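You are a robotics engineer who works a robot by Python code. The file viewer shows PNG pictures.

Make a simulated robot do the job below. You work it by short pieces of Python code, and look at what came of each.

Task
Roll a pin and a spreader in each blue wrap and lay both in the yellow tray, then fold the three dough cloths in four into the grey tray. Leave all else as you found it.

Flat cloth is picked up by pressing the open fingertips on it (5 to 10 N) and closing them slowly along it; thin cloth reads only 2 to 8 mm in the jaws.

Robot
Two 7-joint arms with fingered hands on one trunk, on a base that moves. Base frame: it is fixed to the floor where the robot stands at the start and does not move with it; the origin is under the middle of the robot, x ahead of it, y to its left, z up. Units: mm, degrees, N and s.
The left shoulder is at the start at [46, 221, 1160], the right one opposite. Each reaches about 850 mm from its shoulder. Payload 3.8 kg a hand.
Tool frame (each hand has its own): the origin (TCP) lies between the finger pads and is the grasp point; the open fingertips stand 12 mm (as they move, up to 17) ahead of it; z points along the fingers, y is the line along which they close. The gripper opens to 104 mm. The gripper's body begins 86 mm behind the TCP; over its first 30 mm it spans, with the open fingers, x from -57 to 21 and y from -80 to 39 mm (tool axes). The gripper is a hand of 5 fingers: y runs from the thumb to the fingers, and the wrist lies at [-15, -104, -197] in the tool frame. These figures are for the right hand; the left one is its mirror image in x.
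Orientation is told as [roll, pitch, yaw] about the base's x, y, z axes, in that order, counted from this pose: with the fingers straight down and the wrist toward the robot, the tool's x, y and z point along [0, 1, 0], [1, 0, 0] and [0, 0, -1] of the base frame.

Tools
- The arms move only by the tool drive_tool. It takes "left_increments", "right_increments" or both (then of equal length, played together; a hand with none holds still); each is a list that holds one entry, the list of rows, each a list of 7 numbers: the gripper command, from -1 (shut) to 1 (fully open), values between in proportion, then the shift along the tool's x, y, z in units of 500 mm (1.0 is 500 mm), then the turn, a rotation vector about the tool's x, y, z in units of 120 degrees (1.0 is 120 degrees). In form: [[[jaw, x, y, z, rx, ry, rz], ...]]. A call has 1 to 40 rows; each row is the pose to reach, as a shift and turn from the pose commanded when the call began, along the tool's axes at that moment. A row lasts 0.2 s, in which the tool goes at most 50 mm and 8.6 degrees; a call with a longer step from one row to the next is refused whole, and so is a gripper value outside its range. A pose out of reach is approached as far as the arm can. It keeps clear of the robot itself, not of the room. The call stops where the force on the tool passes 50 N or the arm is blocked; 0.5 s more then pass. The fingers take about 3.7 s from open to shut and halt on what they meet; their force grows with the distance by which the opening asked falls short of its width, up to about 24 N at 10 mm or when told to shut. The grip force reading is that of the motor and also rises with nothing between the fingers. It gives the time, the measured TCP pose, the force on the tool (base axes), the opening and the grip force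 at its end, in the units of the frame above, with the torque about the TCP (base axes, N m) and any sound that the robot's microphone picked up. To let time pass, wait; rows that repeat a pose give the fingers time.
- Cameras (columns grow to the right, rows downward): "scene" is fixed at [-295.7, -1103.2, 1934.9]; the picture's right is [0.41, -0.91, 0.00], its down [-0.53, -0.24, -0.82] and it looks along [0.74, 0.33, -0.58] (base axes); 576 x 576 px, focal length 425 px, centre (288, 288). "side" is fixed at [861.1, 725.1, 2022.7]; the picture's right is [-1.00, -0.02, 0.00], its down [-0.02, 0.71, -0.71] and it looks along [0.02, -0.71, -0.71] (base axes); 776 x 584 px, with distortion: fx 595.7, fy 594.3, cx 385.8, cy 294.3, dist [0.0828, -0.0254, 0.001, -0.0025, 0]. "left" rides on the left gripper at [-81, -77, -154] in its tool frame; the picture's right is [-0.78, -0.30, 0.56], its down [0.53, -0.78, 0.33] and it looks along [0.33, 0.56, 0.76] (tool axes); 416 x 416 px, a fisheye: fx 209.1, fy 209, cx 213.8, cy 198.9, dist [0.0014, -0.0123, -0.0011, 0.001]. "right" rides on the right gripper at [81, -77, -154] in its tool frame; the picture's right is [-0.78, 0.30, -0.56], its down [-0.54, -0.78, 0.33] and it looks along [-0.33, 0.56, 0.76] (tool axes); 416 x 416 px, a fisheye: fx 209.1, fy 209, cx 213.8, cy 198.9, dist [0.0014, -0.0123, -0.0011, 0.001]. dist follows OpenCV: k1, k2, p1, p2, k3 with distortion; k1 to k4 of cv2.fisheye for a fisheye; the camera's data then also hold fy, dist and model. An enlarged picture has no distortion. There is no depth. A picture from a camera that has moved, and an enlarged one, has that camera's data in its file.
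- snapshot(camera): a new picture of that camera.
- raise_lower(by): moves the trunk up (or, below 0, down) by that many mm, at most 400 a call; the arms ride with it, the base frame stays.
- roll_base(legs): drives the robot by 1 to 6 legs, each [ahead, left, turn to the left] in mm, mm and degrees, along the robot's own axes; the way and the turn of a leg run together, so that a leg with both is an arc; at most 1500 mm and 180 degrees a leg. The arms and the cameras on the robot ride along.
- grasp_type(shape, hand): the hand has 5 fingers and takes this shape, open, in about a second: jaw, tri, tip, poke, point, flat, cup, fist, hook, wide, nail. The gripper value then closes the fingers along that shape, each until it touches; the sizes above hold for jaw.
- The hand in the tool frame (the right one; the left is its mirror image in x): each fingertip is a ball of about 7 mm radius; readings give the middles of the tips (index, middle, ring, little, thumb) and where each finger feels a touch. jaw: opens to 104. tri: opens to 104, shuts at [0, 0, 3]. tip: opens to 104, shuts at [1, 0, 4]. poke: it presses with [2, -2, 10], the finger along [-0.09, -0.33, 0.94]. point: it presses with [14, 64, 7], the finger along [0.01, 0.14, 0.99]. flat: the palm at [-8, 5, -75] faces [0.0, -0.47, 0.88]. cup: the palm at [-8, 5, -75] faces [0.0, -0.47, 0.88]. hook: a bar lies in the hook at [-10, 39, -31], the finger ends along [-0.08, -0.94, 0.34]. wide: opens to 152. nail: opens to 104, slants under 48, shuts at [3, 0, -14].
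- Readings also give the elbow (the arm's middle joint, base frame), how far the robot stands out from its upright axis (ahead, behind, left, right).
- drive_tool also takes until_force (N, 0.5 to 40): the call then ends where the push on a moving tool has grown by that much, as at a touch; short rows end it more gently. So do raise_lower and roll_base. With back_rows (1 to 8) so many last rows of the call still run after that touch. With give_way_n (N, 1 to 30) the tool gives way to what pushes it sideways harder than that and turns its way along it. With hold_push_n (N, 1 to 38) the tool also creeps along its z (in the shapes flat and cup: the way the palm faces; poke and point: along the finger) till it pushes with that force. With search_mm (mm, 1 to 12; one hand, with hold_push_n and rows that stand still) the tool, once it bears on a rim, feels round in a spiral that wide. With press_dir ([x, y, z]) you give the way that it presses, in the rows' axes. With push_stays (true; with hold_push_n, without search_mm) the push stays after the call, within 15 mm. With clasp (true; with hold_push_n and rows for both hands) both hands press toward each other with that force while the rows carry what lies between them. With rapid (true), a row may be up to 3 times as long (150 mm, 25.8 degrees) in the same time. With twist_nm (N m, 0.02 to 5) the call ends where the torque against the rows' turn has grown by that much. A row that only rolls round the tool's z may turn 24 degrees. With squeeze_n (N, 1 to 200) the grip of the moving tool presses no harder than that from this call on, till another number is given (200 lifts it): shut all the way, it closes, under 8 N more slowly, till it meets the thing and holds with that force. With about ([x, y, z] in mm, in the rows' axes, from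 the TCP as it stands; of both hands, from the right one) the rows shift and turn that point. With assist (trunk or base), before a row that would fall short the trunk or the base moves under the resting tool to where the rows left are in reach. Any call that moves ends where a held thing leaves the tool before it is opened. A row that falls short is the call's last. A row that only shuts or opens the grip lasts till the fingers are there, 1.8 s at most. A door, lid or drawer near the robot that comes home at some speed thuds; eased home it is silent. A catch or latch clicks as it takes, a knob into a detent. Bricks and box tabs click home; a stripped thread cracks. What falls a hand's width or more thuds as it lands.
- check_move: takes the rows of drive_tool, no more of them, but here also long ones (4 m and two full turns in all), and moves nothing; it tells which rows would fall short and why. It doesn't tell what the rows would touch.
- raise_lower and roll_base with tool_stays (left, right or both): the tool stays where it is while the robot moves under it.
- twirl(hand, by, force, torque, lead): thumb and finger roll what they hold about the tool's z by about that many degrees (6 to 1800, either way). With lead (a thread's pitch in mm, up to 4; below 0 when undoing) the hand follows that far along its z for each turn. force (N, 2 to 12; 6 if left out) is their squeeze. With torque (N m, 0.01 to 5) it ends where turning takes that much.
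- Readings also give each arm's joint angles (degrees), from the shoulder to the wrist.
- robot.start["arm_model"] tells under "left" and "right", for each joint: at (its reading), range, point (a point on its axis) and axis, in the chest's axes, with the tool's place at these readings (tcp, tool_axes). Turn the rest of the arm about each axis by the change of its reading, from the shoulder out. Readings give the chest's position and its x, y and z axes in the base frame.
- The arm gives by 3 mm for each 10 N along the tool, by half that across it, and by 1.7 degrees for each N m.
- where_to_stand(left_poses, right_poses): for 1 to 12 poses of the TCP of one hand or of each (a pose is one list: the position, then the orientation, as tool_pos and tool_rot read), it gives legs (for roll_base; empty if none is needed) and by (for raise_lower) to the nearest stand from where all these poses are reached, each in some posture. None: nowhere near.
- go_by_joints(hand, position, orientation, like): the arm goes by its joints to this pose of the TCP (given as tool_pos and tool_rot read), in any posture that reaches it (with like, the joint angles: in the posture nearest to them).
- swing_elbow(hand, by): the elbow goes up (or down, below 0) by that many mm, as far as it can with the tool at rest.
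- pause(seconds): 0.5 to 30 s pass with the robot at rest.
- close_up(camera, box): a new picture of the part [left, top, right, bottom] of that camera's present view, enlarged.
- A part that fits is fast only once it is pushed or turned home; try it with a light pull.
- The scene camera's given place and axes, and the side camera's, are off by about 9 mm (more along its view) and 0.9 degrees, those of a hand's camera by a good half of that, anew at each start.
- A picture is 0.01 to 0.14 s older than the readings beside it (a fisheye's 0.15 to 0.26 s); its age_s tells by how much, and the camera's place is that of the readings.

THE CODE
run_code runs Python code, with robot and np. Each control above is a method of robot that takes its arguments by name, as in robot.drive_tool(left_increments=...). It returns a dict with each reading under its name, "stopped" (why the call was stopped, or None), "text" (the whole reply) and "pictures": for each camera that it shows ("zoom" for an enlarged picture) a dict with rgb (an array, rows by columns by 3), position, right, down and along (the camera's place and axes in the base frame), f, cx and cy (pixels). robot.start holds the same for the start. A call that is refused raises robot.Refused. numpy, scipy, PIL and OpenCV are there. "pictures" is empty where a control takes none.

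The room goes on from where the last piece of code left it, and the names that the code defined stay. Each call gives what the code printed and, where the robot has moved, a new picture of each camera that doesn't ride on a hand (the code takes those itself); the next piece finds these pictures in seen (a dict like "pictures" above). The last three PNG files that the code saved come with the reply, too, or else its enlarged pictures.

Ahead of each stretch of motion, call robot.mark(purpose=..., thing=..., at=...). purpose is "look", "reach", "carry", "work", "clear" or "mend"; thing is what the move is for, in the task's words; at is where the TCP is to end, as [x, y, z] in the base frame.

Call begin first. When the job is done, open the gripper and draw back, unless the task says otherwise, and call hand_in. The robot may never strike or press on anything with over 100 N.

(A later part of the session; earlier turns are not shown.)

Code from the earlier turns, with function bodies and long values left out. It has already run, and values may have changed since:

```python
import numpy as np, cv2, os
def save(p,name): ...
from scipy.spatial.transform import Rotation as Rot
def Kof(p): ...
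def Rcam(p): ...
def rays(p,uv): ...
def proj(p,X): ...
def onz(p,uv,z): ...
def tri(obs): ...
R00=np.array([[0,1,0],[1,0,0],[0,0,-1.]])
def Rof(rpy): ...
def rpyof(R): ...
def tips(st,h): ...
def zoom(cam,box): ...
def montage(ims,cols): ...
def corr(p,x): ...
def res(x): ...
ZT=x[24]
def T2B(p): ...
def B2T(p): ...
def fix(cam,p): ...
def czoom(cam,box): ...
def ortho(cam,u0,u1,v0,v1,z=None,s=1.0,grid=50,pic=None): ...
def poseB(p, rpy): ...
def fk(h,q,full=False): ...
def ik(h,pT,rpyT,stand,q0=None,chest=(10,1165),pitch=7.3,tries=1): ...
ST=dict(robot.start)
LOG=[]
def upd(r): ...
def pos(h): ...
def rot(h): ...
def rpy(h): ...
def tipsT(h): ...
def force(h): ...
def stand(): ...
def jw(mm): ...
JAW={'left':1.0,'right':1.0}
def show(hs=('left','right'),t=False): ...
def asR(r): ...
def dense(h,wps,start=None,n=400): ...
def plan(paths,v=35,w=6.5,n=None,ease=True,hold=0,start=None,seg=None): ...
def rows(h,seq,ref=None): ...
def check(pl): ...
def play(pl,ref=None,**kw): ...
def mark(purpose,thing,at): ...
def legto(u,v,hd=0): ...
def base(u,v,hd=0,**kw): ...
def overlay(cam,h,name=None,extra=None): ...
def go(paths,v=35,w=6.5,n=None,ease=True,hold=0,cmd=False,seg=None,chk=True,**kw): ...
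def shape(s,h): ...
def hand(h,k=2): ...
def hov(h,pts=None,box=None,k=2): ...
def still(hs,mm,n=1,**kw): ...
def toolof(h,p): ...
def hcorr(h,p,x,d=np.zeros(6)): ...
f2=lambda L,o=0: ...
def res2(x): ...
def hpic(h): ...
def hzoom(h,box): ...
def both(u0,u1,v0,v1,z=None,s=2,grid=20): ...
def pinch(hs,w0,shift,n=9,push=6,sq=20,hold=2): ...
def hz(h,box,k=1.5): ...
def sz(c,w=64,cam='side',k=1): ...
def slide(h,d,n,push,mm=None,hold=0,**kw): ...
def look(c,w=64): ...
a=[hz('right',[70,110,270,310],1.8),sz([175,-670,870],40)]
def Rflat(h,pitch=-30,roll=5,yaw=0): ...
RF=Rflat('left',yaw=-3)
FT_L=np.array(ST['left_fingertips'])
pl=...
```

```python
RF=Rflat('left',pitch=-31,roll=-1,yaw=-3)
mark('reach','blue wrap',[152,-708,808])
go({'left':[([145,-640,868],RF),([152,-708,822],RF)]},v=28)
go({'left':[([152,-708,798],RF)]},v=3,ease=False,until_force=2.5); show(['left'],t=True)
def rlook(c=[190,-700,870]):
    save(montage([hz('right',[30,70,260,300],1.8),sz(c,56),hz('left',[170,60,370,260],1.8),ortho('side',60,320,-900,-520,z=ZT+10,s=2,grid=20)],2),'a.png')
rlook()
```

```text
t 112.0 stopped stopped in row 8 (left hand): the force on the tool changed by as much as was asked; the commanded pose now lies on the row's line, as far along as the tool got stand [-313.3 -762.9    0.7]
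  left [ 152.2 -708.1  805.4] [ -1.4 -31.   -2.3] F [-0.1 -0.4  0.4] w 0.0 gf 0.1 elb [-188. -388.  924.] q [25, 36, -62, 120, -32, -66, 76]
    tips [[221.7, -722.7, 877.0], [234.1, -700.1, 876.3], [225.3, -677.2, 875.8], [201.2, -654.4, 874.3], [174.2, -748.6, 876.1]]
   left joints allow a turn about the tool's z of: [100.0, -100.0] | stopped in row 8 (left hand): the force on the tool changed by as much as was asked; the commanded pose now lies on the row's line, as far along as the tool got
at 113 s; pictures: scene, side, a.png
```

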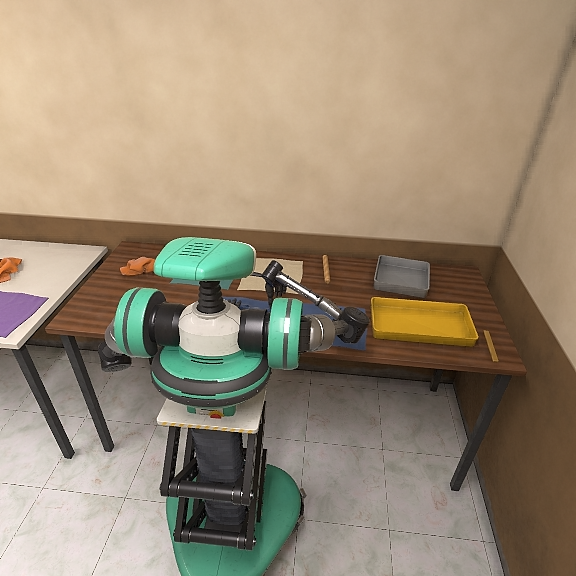

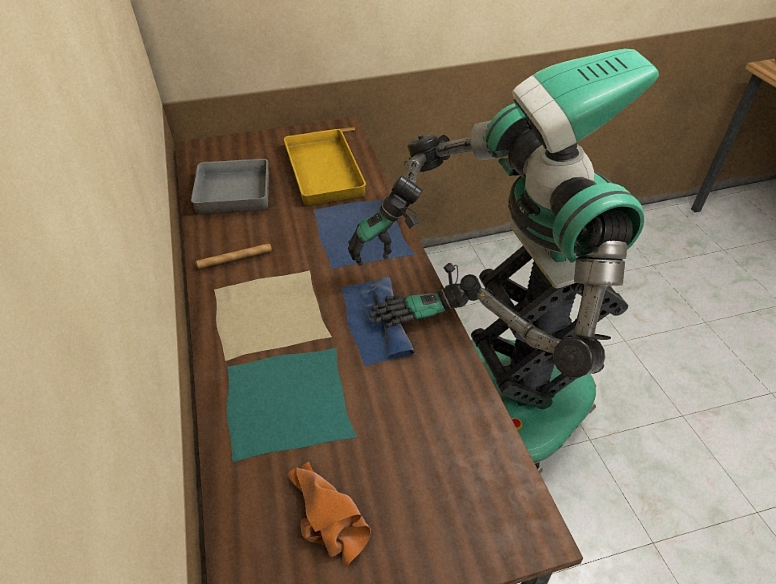

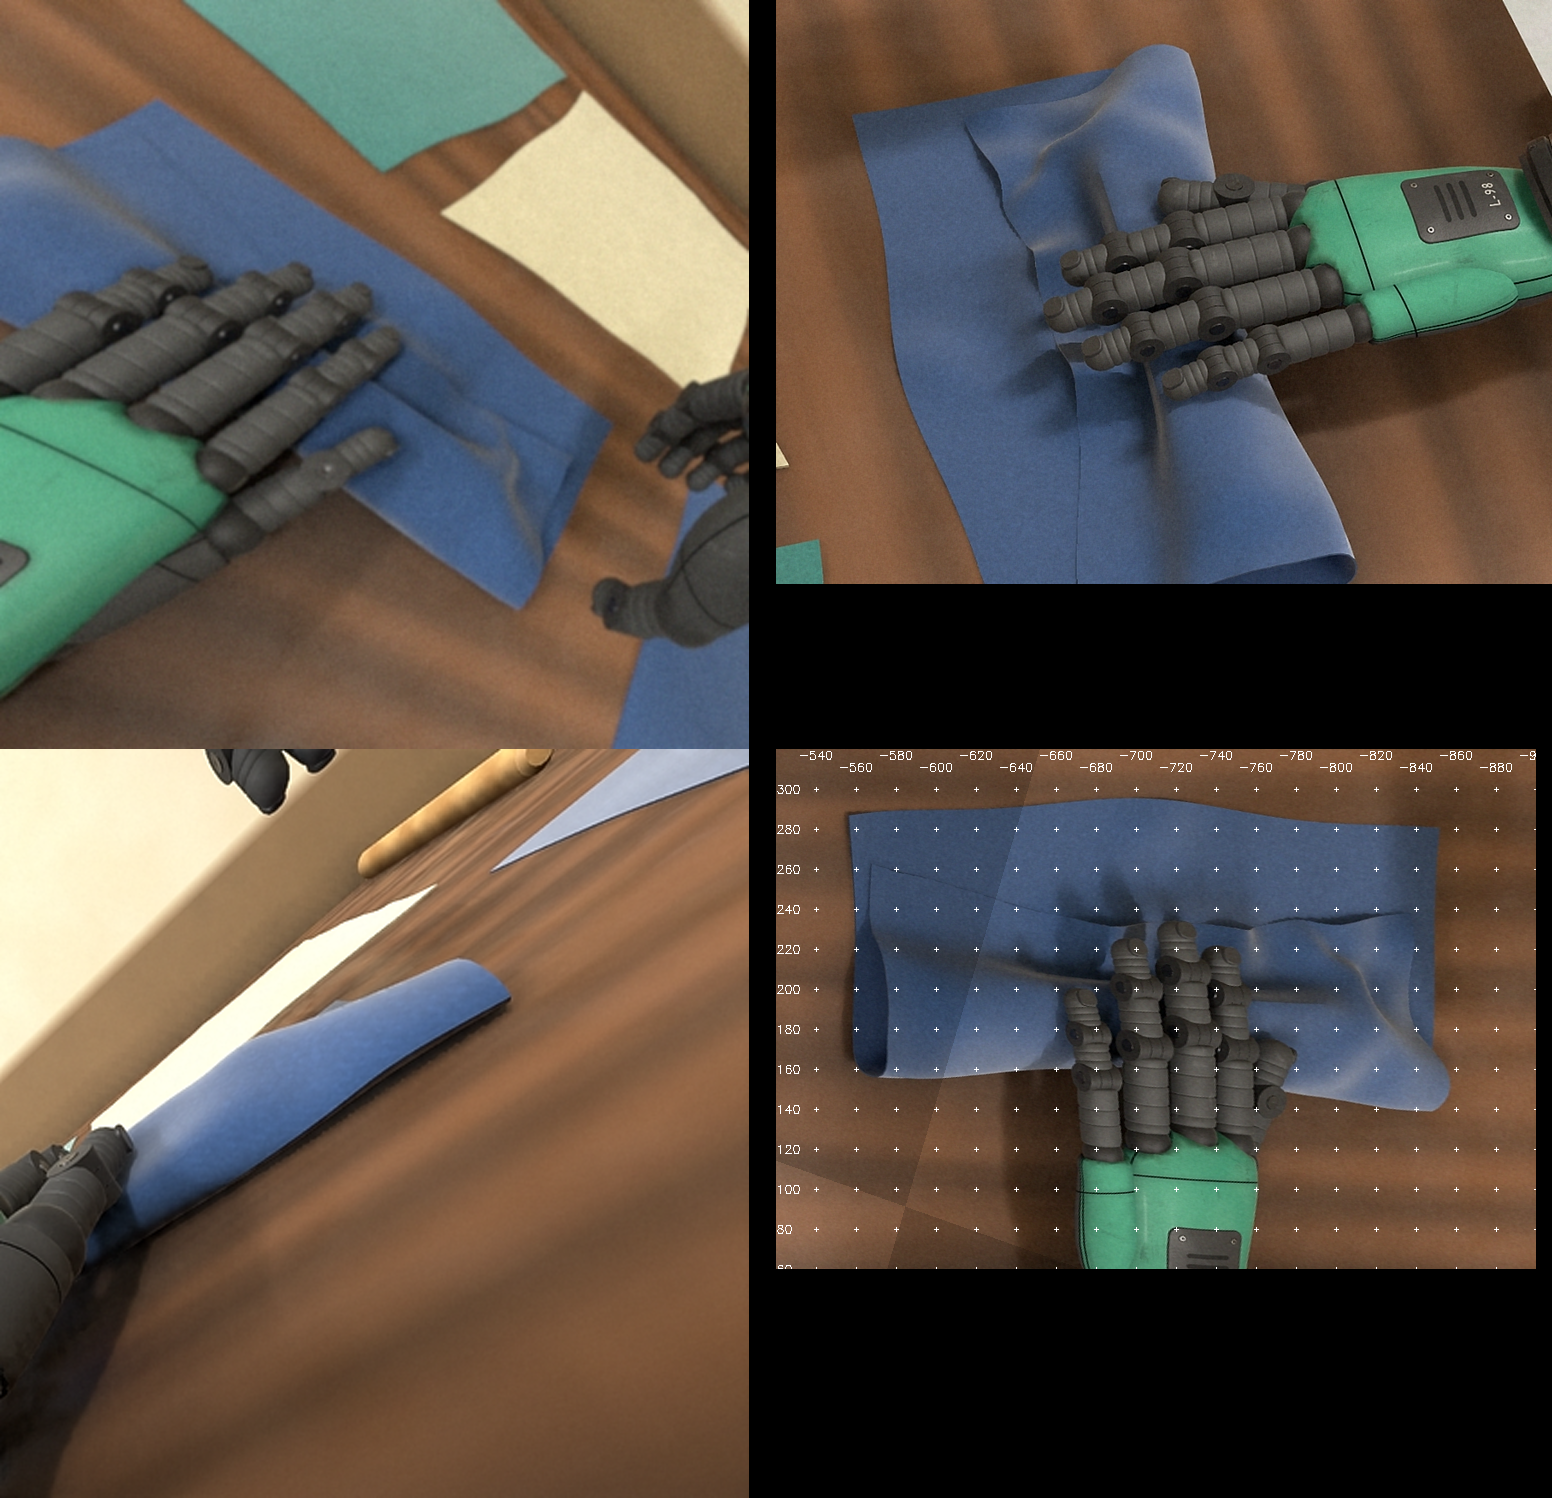

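```python
mark('mend','blue wrap',[104,-705,806])
slide('left',[-48,3,0],12,3); show(['left'],t=True)
rlook([175,-700,870])
```

```text
t 114.2 stopped stopped in row 4 (left hand): the force on the tool passed its limit at 62 N (the readings are from after the stop); the commanded pose is now the measured one stand [-313.3 -762.9    0.7]
  left [ 148.1 -707.4  812.8] [ -1.3 -32.8  -2.2] F [ 0.1 -0.4 -0.9] w 95.9 gf 0.0 elb [-193. -385.  924.] q [24, 37, -63, 121, -35, -66, 77]
    tips [[215.0, -721.3, 886.0], [226.8, -698.4, 886.5], [218.8, -676.3, 885.5], [195.0, -653.2, 882.8], [167.9, -747.8, 884.2]]
   left joints allow a turn about the tool's z of: [100.0, -100.0] | stops so far: 1, the hardest at 62 N | stopped in row 4 (left hand): the force on the tool passed its limit at 62 N (the readings are from after the stop); the commanded pose is now the measured one
at 114 s; hardest force stop 62 N; pictures: scene, side, a.png
```

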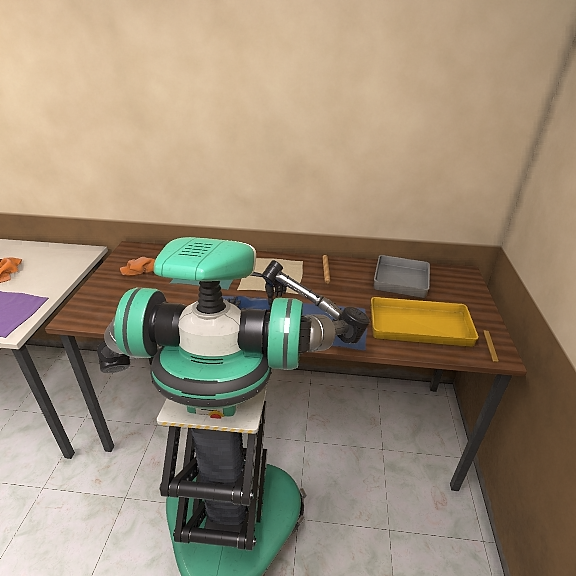

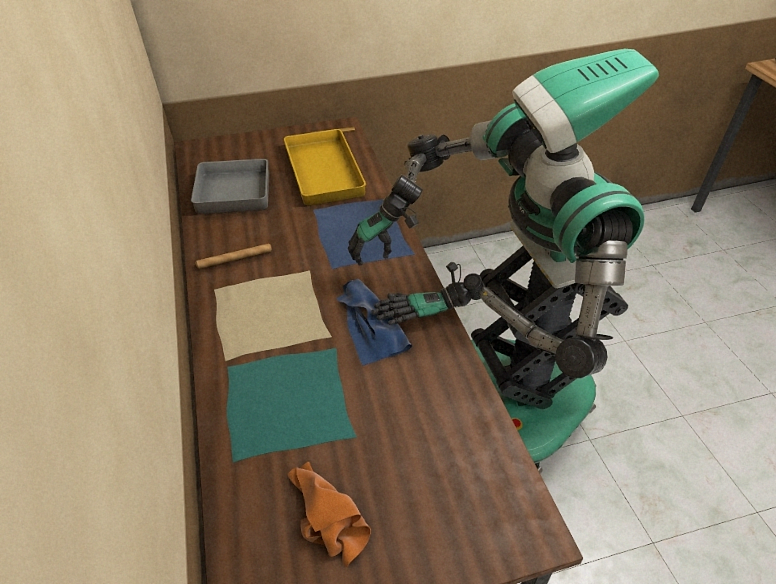

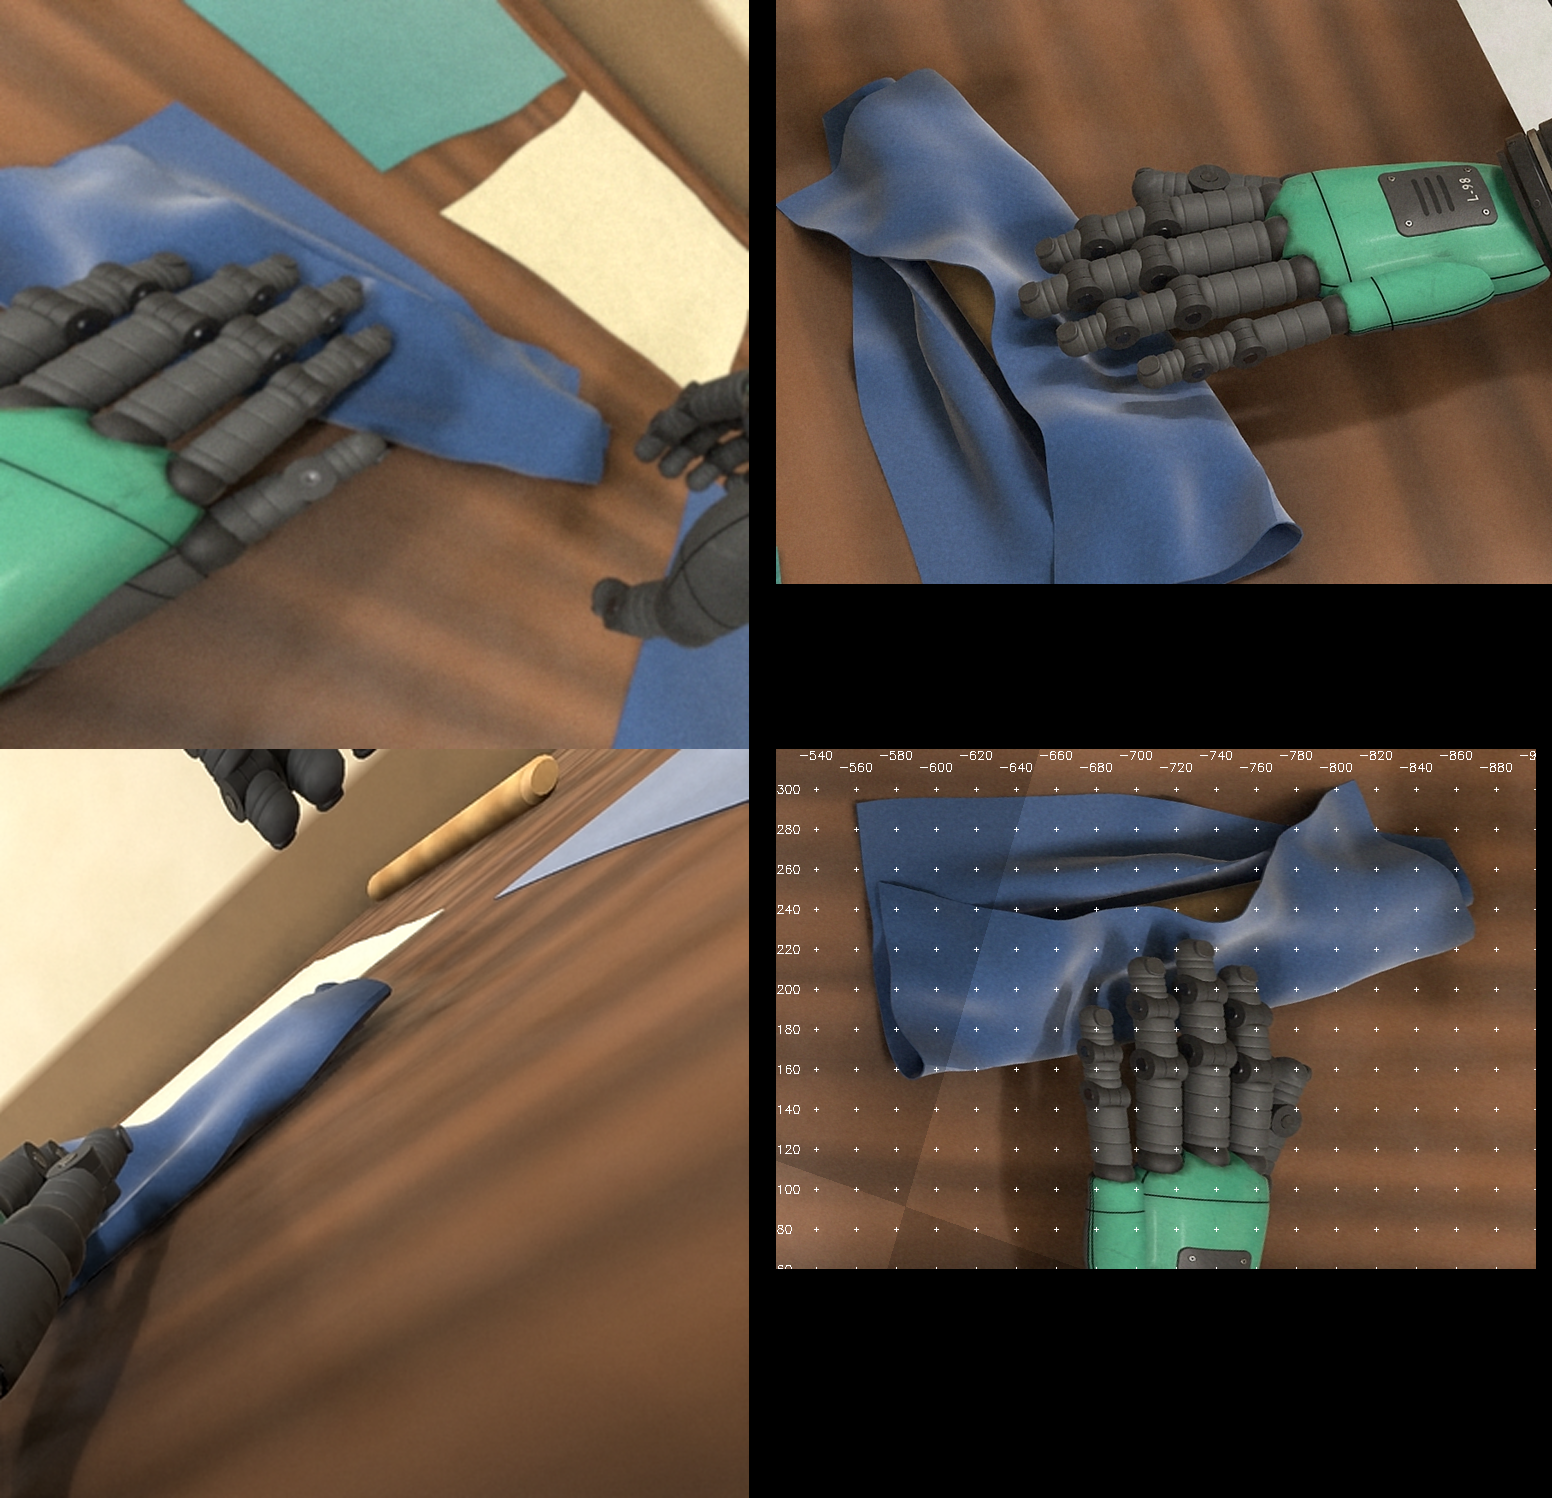

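```python
print(LOG[-1][-900:])
mark('mend','blue wrap',[110,-600,880])
go({'left':[(pos('left')+[-5,5,25],),([115,-590,885],Rflat('left',pitch=-26,roll=0))]},v=28,hold=1); show()
save(montage([hz('right',[30,40,260,270],1.8),sz([220,-710,860],56),ortho('right',100,360,-900,-520,z=ZT+12,s=2,grid=20,pic=hpic('right')),ortho('side',100,360,-900,-520,z=ZT+12,s=2,grid=20)],2),'a.png')
save(montage([sz([235,-760,860],28),sz([215,-610,860],28)],2),'b.png')
```

```text
ol_rot: [-0.2, 0.3, 16.9]
right_wrist_force: [0.5, 0.2, 0.1]
right_ft_torque: [-0.02, 0.04, 0.0]
right_width: 58.5
right_finger_force: 0.1
right_shape: jaw
right_fingertips: [[6.2, 36.6, 2.8], [-11.1, 36.8, 4.1], [-28.0, 36.4, 0.6], [-42.8, 39.1, -11.7], [1.2, -36.8, 3.0]]
right_joint angles: [63.6, 41.6, -58.5, 118.0, 37.4, -91.5, 61.7]
right_elbow: [774.9, -874.0, 1042.0]
left joints allow a turn about the tool's z of: [100.0, -100.0]
trunk travel left (down, up): [-237.0, 220.0]
robot x, y, heading: [418.4, -574.4, 17.9]
stands out: [570.0, 370.0, 440.0, 470.0]
chest position: [421.5, -572.5, 1164.5]
chest axes: [[0.9434, 0.3061, -0.1275], [-0.3086, 0.9512, 0.0001], [0.1213, 0.0393, 0.9918]]
stops so far: 1, the hardest at 62 N
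stopped in row 4 (left hand): the force on the tool passed its limit at 62 N (the readings are from after the stop); the commanded pose is now the measured one
t 116.4 stopped None stand [-313.3 -762.9    0.7]
  left [ 115.8 -590.3  884.9] [ -0.1 -26.1  -0.2] F [-0.1 -0.6 -0.7] w 95.9 gf 0.1 elb [-225. -286. 1020.] q [20, 64, -47, 143, -10, -69, 76]
  right [ 190.9 -861.   933. ] [-0.2  0.3 -0.3] F [ 0.4 -0.1  0. ] w 58.5 gf 0.0 elb [  -61. -1154.  1042.] q [64, 42, -58, 118, 37, -92, 62]
   left joints allow a turn about the tool's z of: [50.0, -100.0] | stops so far: 1, the hardest at 62 N
at 116 s; pictures: scene, side, a.png, b.png
```

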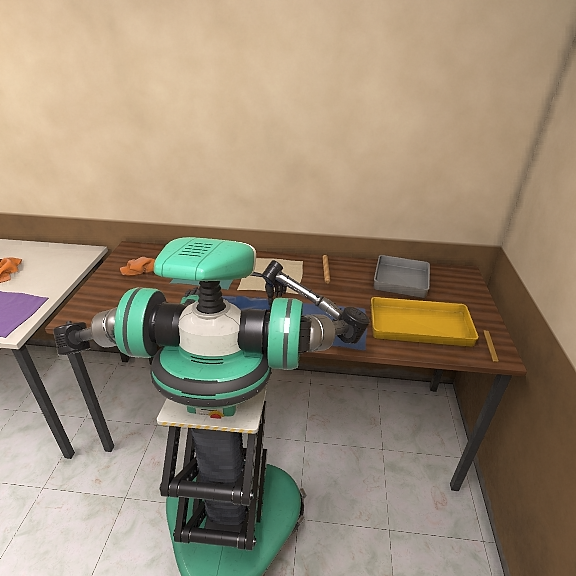

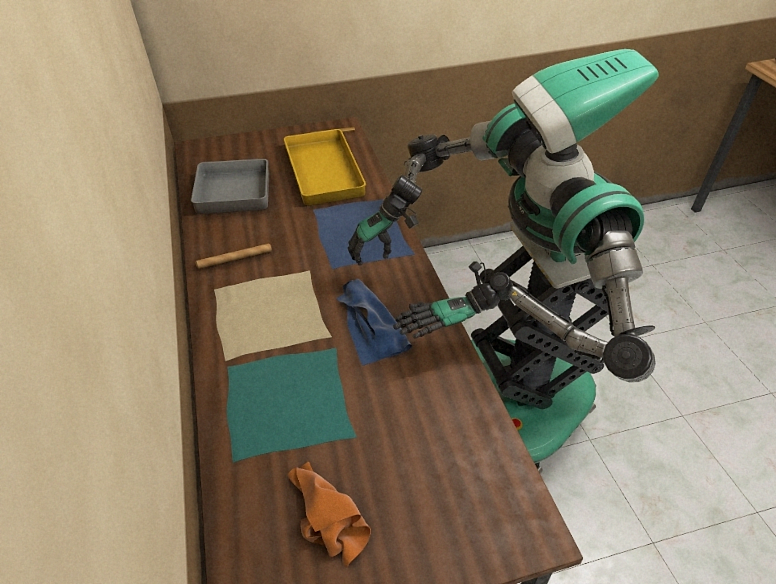

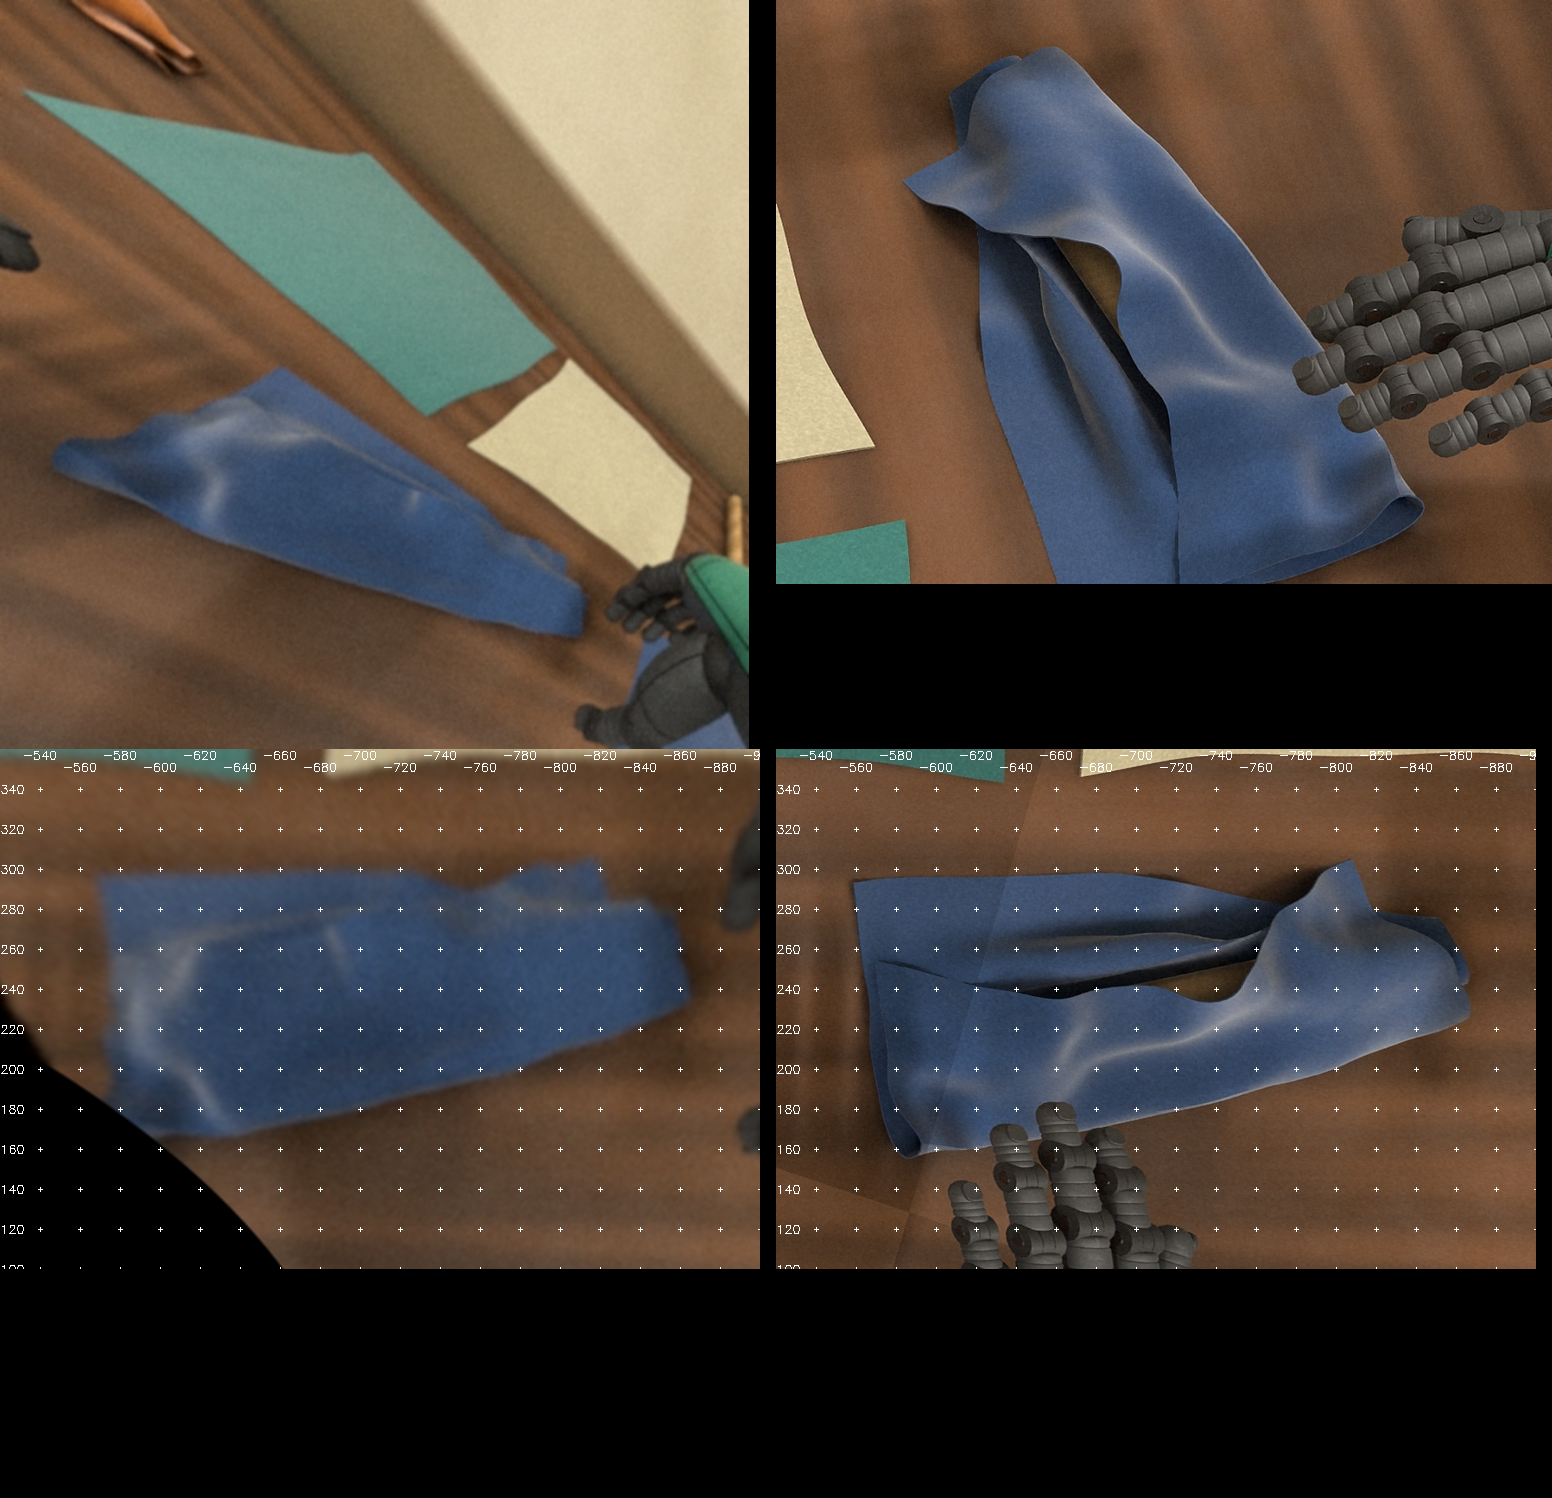

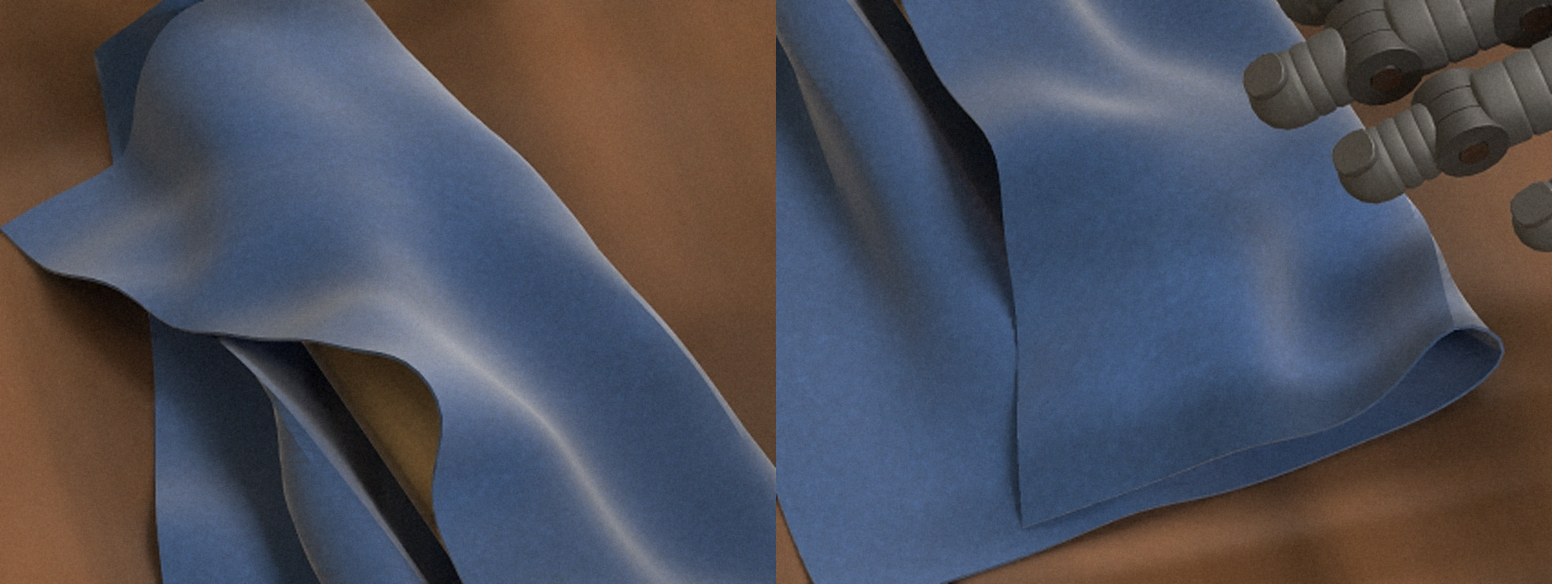

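```python
mark('mend','blue wrap',[236,-610,890])
pl={'left':[([170,-590,915],[0,-10,-45]),([236,-610,893],[0,0,-102])],'right':[([245,-835,925],[0,0,45]),([292,-812,895],[0,0,90])]}
for h,z in (('left',852),('right',856)): pass
print(check(plan({'left':pl['left']+[([236,-610,852],),([140,-600,920],[0,0,-90]),([50,-590,852],)],'right':pl['right']+[([292,-812,856],),([180,-825,920],),([56,-835,856],)]})))
```

```text
every row is in reach
left fingertips at the last pose, as now bent (base frame): [[731.0, -397.0, 878.0], [756.0, -399.0, 873.0], [775.0, -385.0, 877.0], [789.0, -358.0, 889.0], [692.0, -368.0, 900.0]]
right fingertips at the last pose, as now bent (base frame): [[776.0, -501.0, 853.0], [792.0, -496.0, 852.0], [808.0, -490.0, 856.0], [822.0, -484.0, 868.0], [803.0, -569.0, 853.0]]
at 116 s; pictures: scene, side
```

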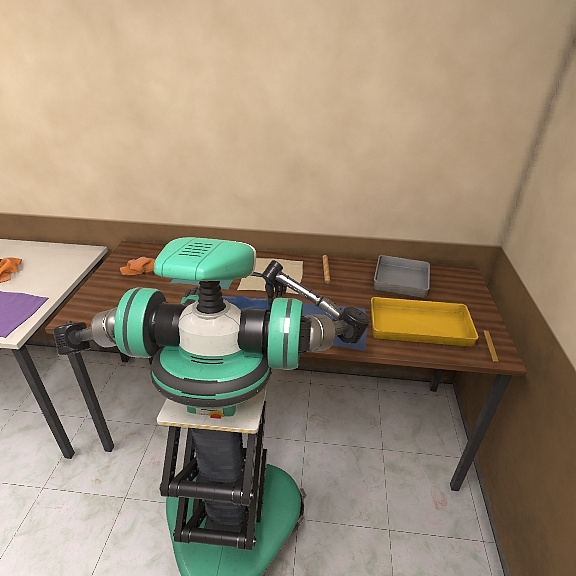

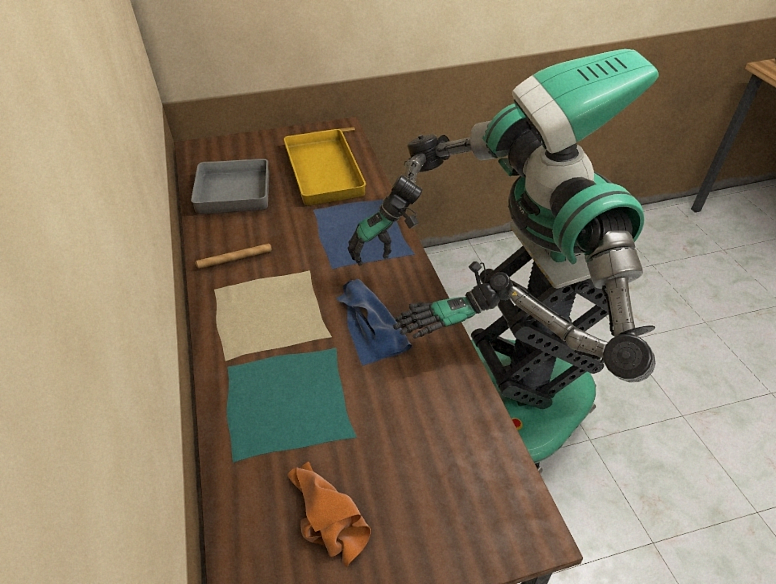

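```python
shape('tip','left'); shape('tip','right')
pl={'left':[([170,-590,915],[0,-10,-45],65),([236,-610,890],[0,-1,-102],36)],'right':[([245,-835,925],[0,0,45],65),([292,-812,895],[0,-1,90],36)]}
go(pl,v=28,hold=1); show(t=True)
save(montage([hz('left',[130,100,330,300],1.8),hz('right',[100,100,300,300],1.8)]+both(120,360,-900,-520,z=ZT+4),2),'a.png')
```

```text
t 123.0 stopped None stand [-313.3 -762.9    0.7]
  left [ 235.7 -608.5  890. ] [  -0.2   -1.2 -101.8] F [ 0.4 -0.2  0.2] w 33.9 gf 0.1 elb [ -37. -400. 1056.] q [70, 33, -55, 66, 98, -89, -76]
    tips [[230.0, -632.3, 886.7], [245.5, -605.6, 937.0], [262.5, -605.6, 944.5], [274.1, -606.4, 952.4], [241.2, -583.1, 885.9]]
  right [ 292.  -812.   895.2] [-0.  -1.1 89.9] F [-0.  -0.1  0.1] w 35.6 gf 0.0 elb [    4. -1047.  1065.] q [75, 18, -54, 53, 90, -80, -64]
    tips [[291.4, -787.3, 891.4], [300.4, -817.0, 941.9], [316.4, -819.8, 950.3], [328.2, -820.8, 957.2], [292.3, -838.0, 891.5]]
   left joints allow a turn about the tool's z of: [60.0, -240.0] | right joints allow a turn about the tool's z of: [180.0, -20.0] | stops so far: 1, the hardest at 62 N
at 123 s; pictures: scene, side, a.png
```

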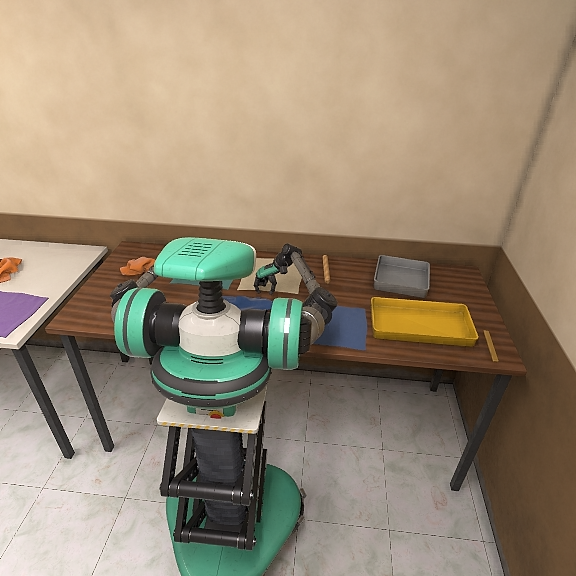

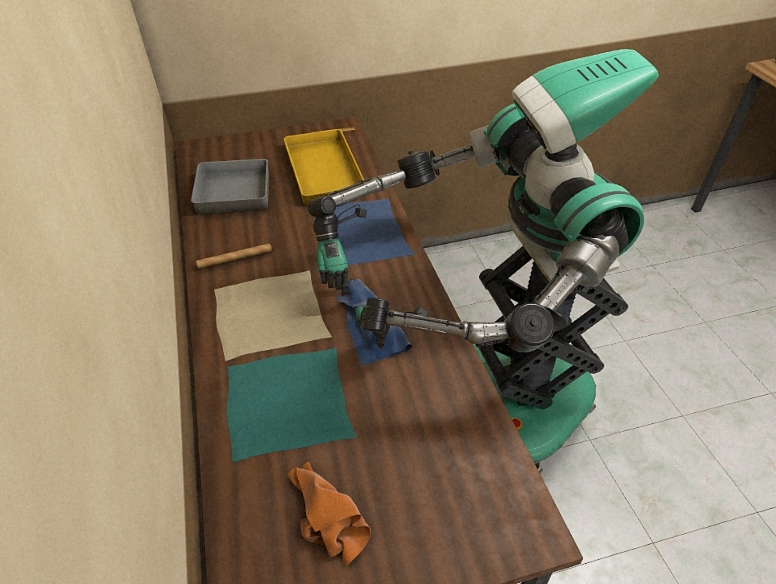

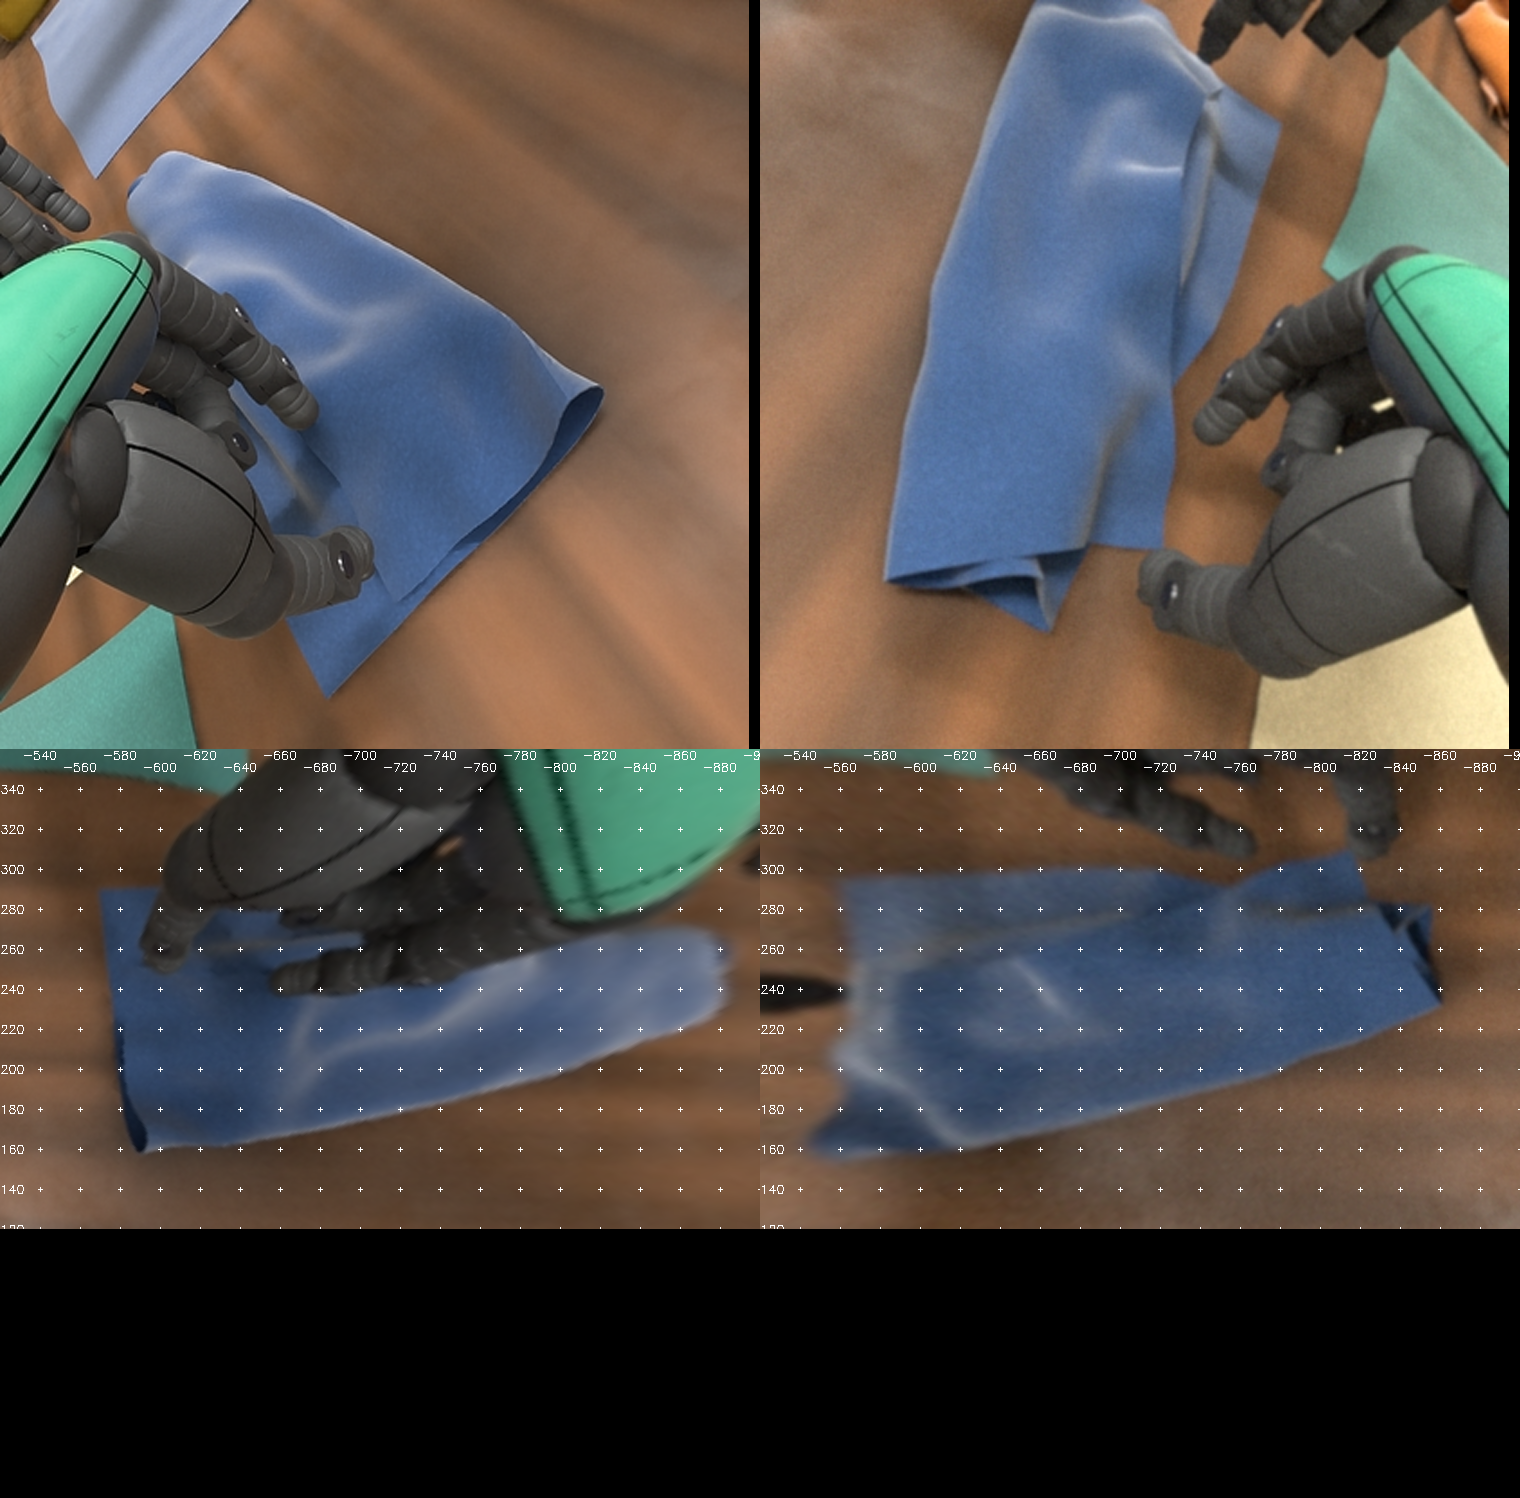

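```python
def press(d,n=4,push=3.5):
    r=upd(robot.drive_tool(**{h+'_increments':[[[JAW[h],0,0,0,0,0,0]]*n] for h in d},hold_push_n=push)); LOG.append(r['text']); return r
def gather(spec,n,push=3,hold=1,sq=20):
    """spec: {hand:(shift along closing line, end opening)}"""
    kw={}
    for h,(sh,mm) in spec.items():
        R=rot(h); y=R[:,1].copy(); y[2]=0; y/=np.linalg.norm(y); d=R.T@y*sh/500; j0=JAW[h]; j1=jw(mm)
        kw[h+'_increments']=[[[float(j0+(j1-j0)*min(i,n)/n)]+[float(a) for a in d*min(i,n)/n]+[0,0,0] for i in range(1,n+1+hold)]]; JAW[h]=j1
    r=upd(robot.drive_tool(**kw,hold_push_n=push,squeeze_n=sq)); LOG.append(r['text']); return r
go({'left':[([236,-611,870],[0,-1.5,-102],36),([236,-611,859],[0,-1.5,-102],36)],'right':[([297,-775,880],[0,-3.5,90],60),([297,-770,863],[0,-3.5,90],66)]},n=9)
press(['left','right'],5); show(t=True)
save(montage([hz('left',[150,160,290,300],1.8),hz('right',[130,160,270,300],1.8)],2),'a.png')
```

```text
t 126.4 stopped None stand [-313.3 -762.9    0.7]
  left [ 235.7 -611.4  852.8] [  -0.1   -1.2 -101.9] F [0.5 0.4 1.2] w 34.1 gf 0.1 elb [ -39. -405. 1046.] q [68, 32, -57, 63, 98, -86, -80]
    tips [[230.0, -635.2, 849.5], [245.4, -608.5, 899.8], [262.3, -608.5, 907.4], [273.9, -609.3, 915.2], [241.2, -586.0, 848.7]]
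  right [ 296.9 -769.1  863.6] [ 0.1 -3.2 89.9] F [0.1 0.5 4.3] w 66.7 gf 0.0 elb [    7. -1008.  1058.] q [74, 10, -54, 44, 89, -76, -68]
    tips [[297.2, -728.9, 861.5], [305.3, -775.8, 910.1], [321.4, -778.9, 918.3], [333.2, -780.2, 925.2], [296.7, -810.0, 858.8]]
   left_mean force: [0.25, 0.18, 0.42] | right_mean force: [-0.18, 0.68, 3.17] | left joints allow a turn about the tool's z of: [50.0, -240.0] | right joints allow a turn about the tool's z of: [170.0, -10.0] | stops so far: 1, the hardest at 62 N
at 127 s; pictures: scene, side, a.png
```

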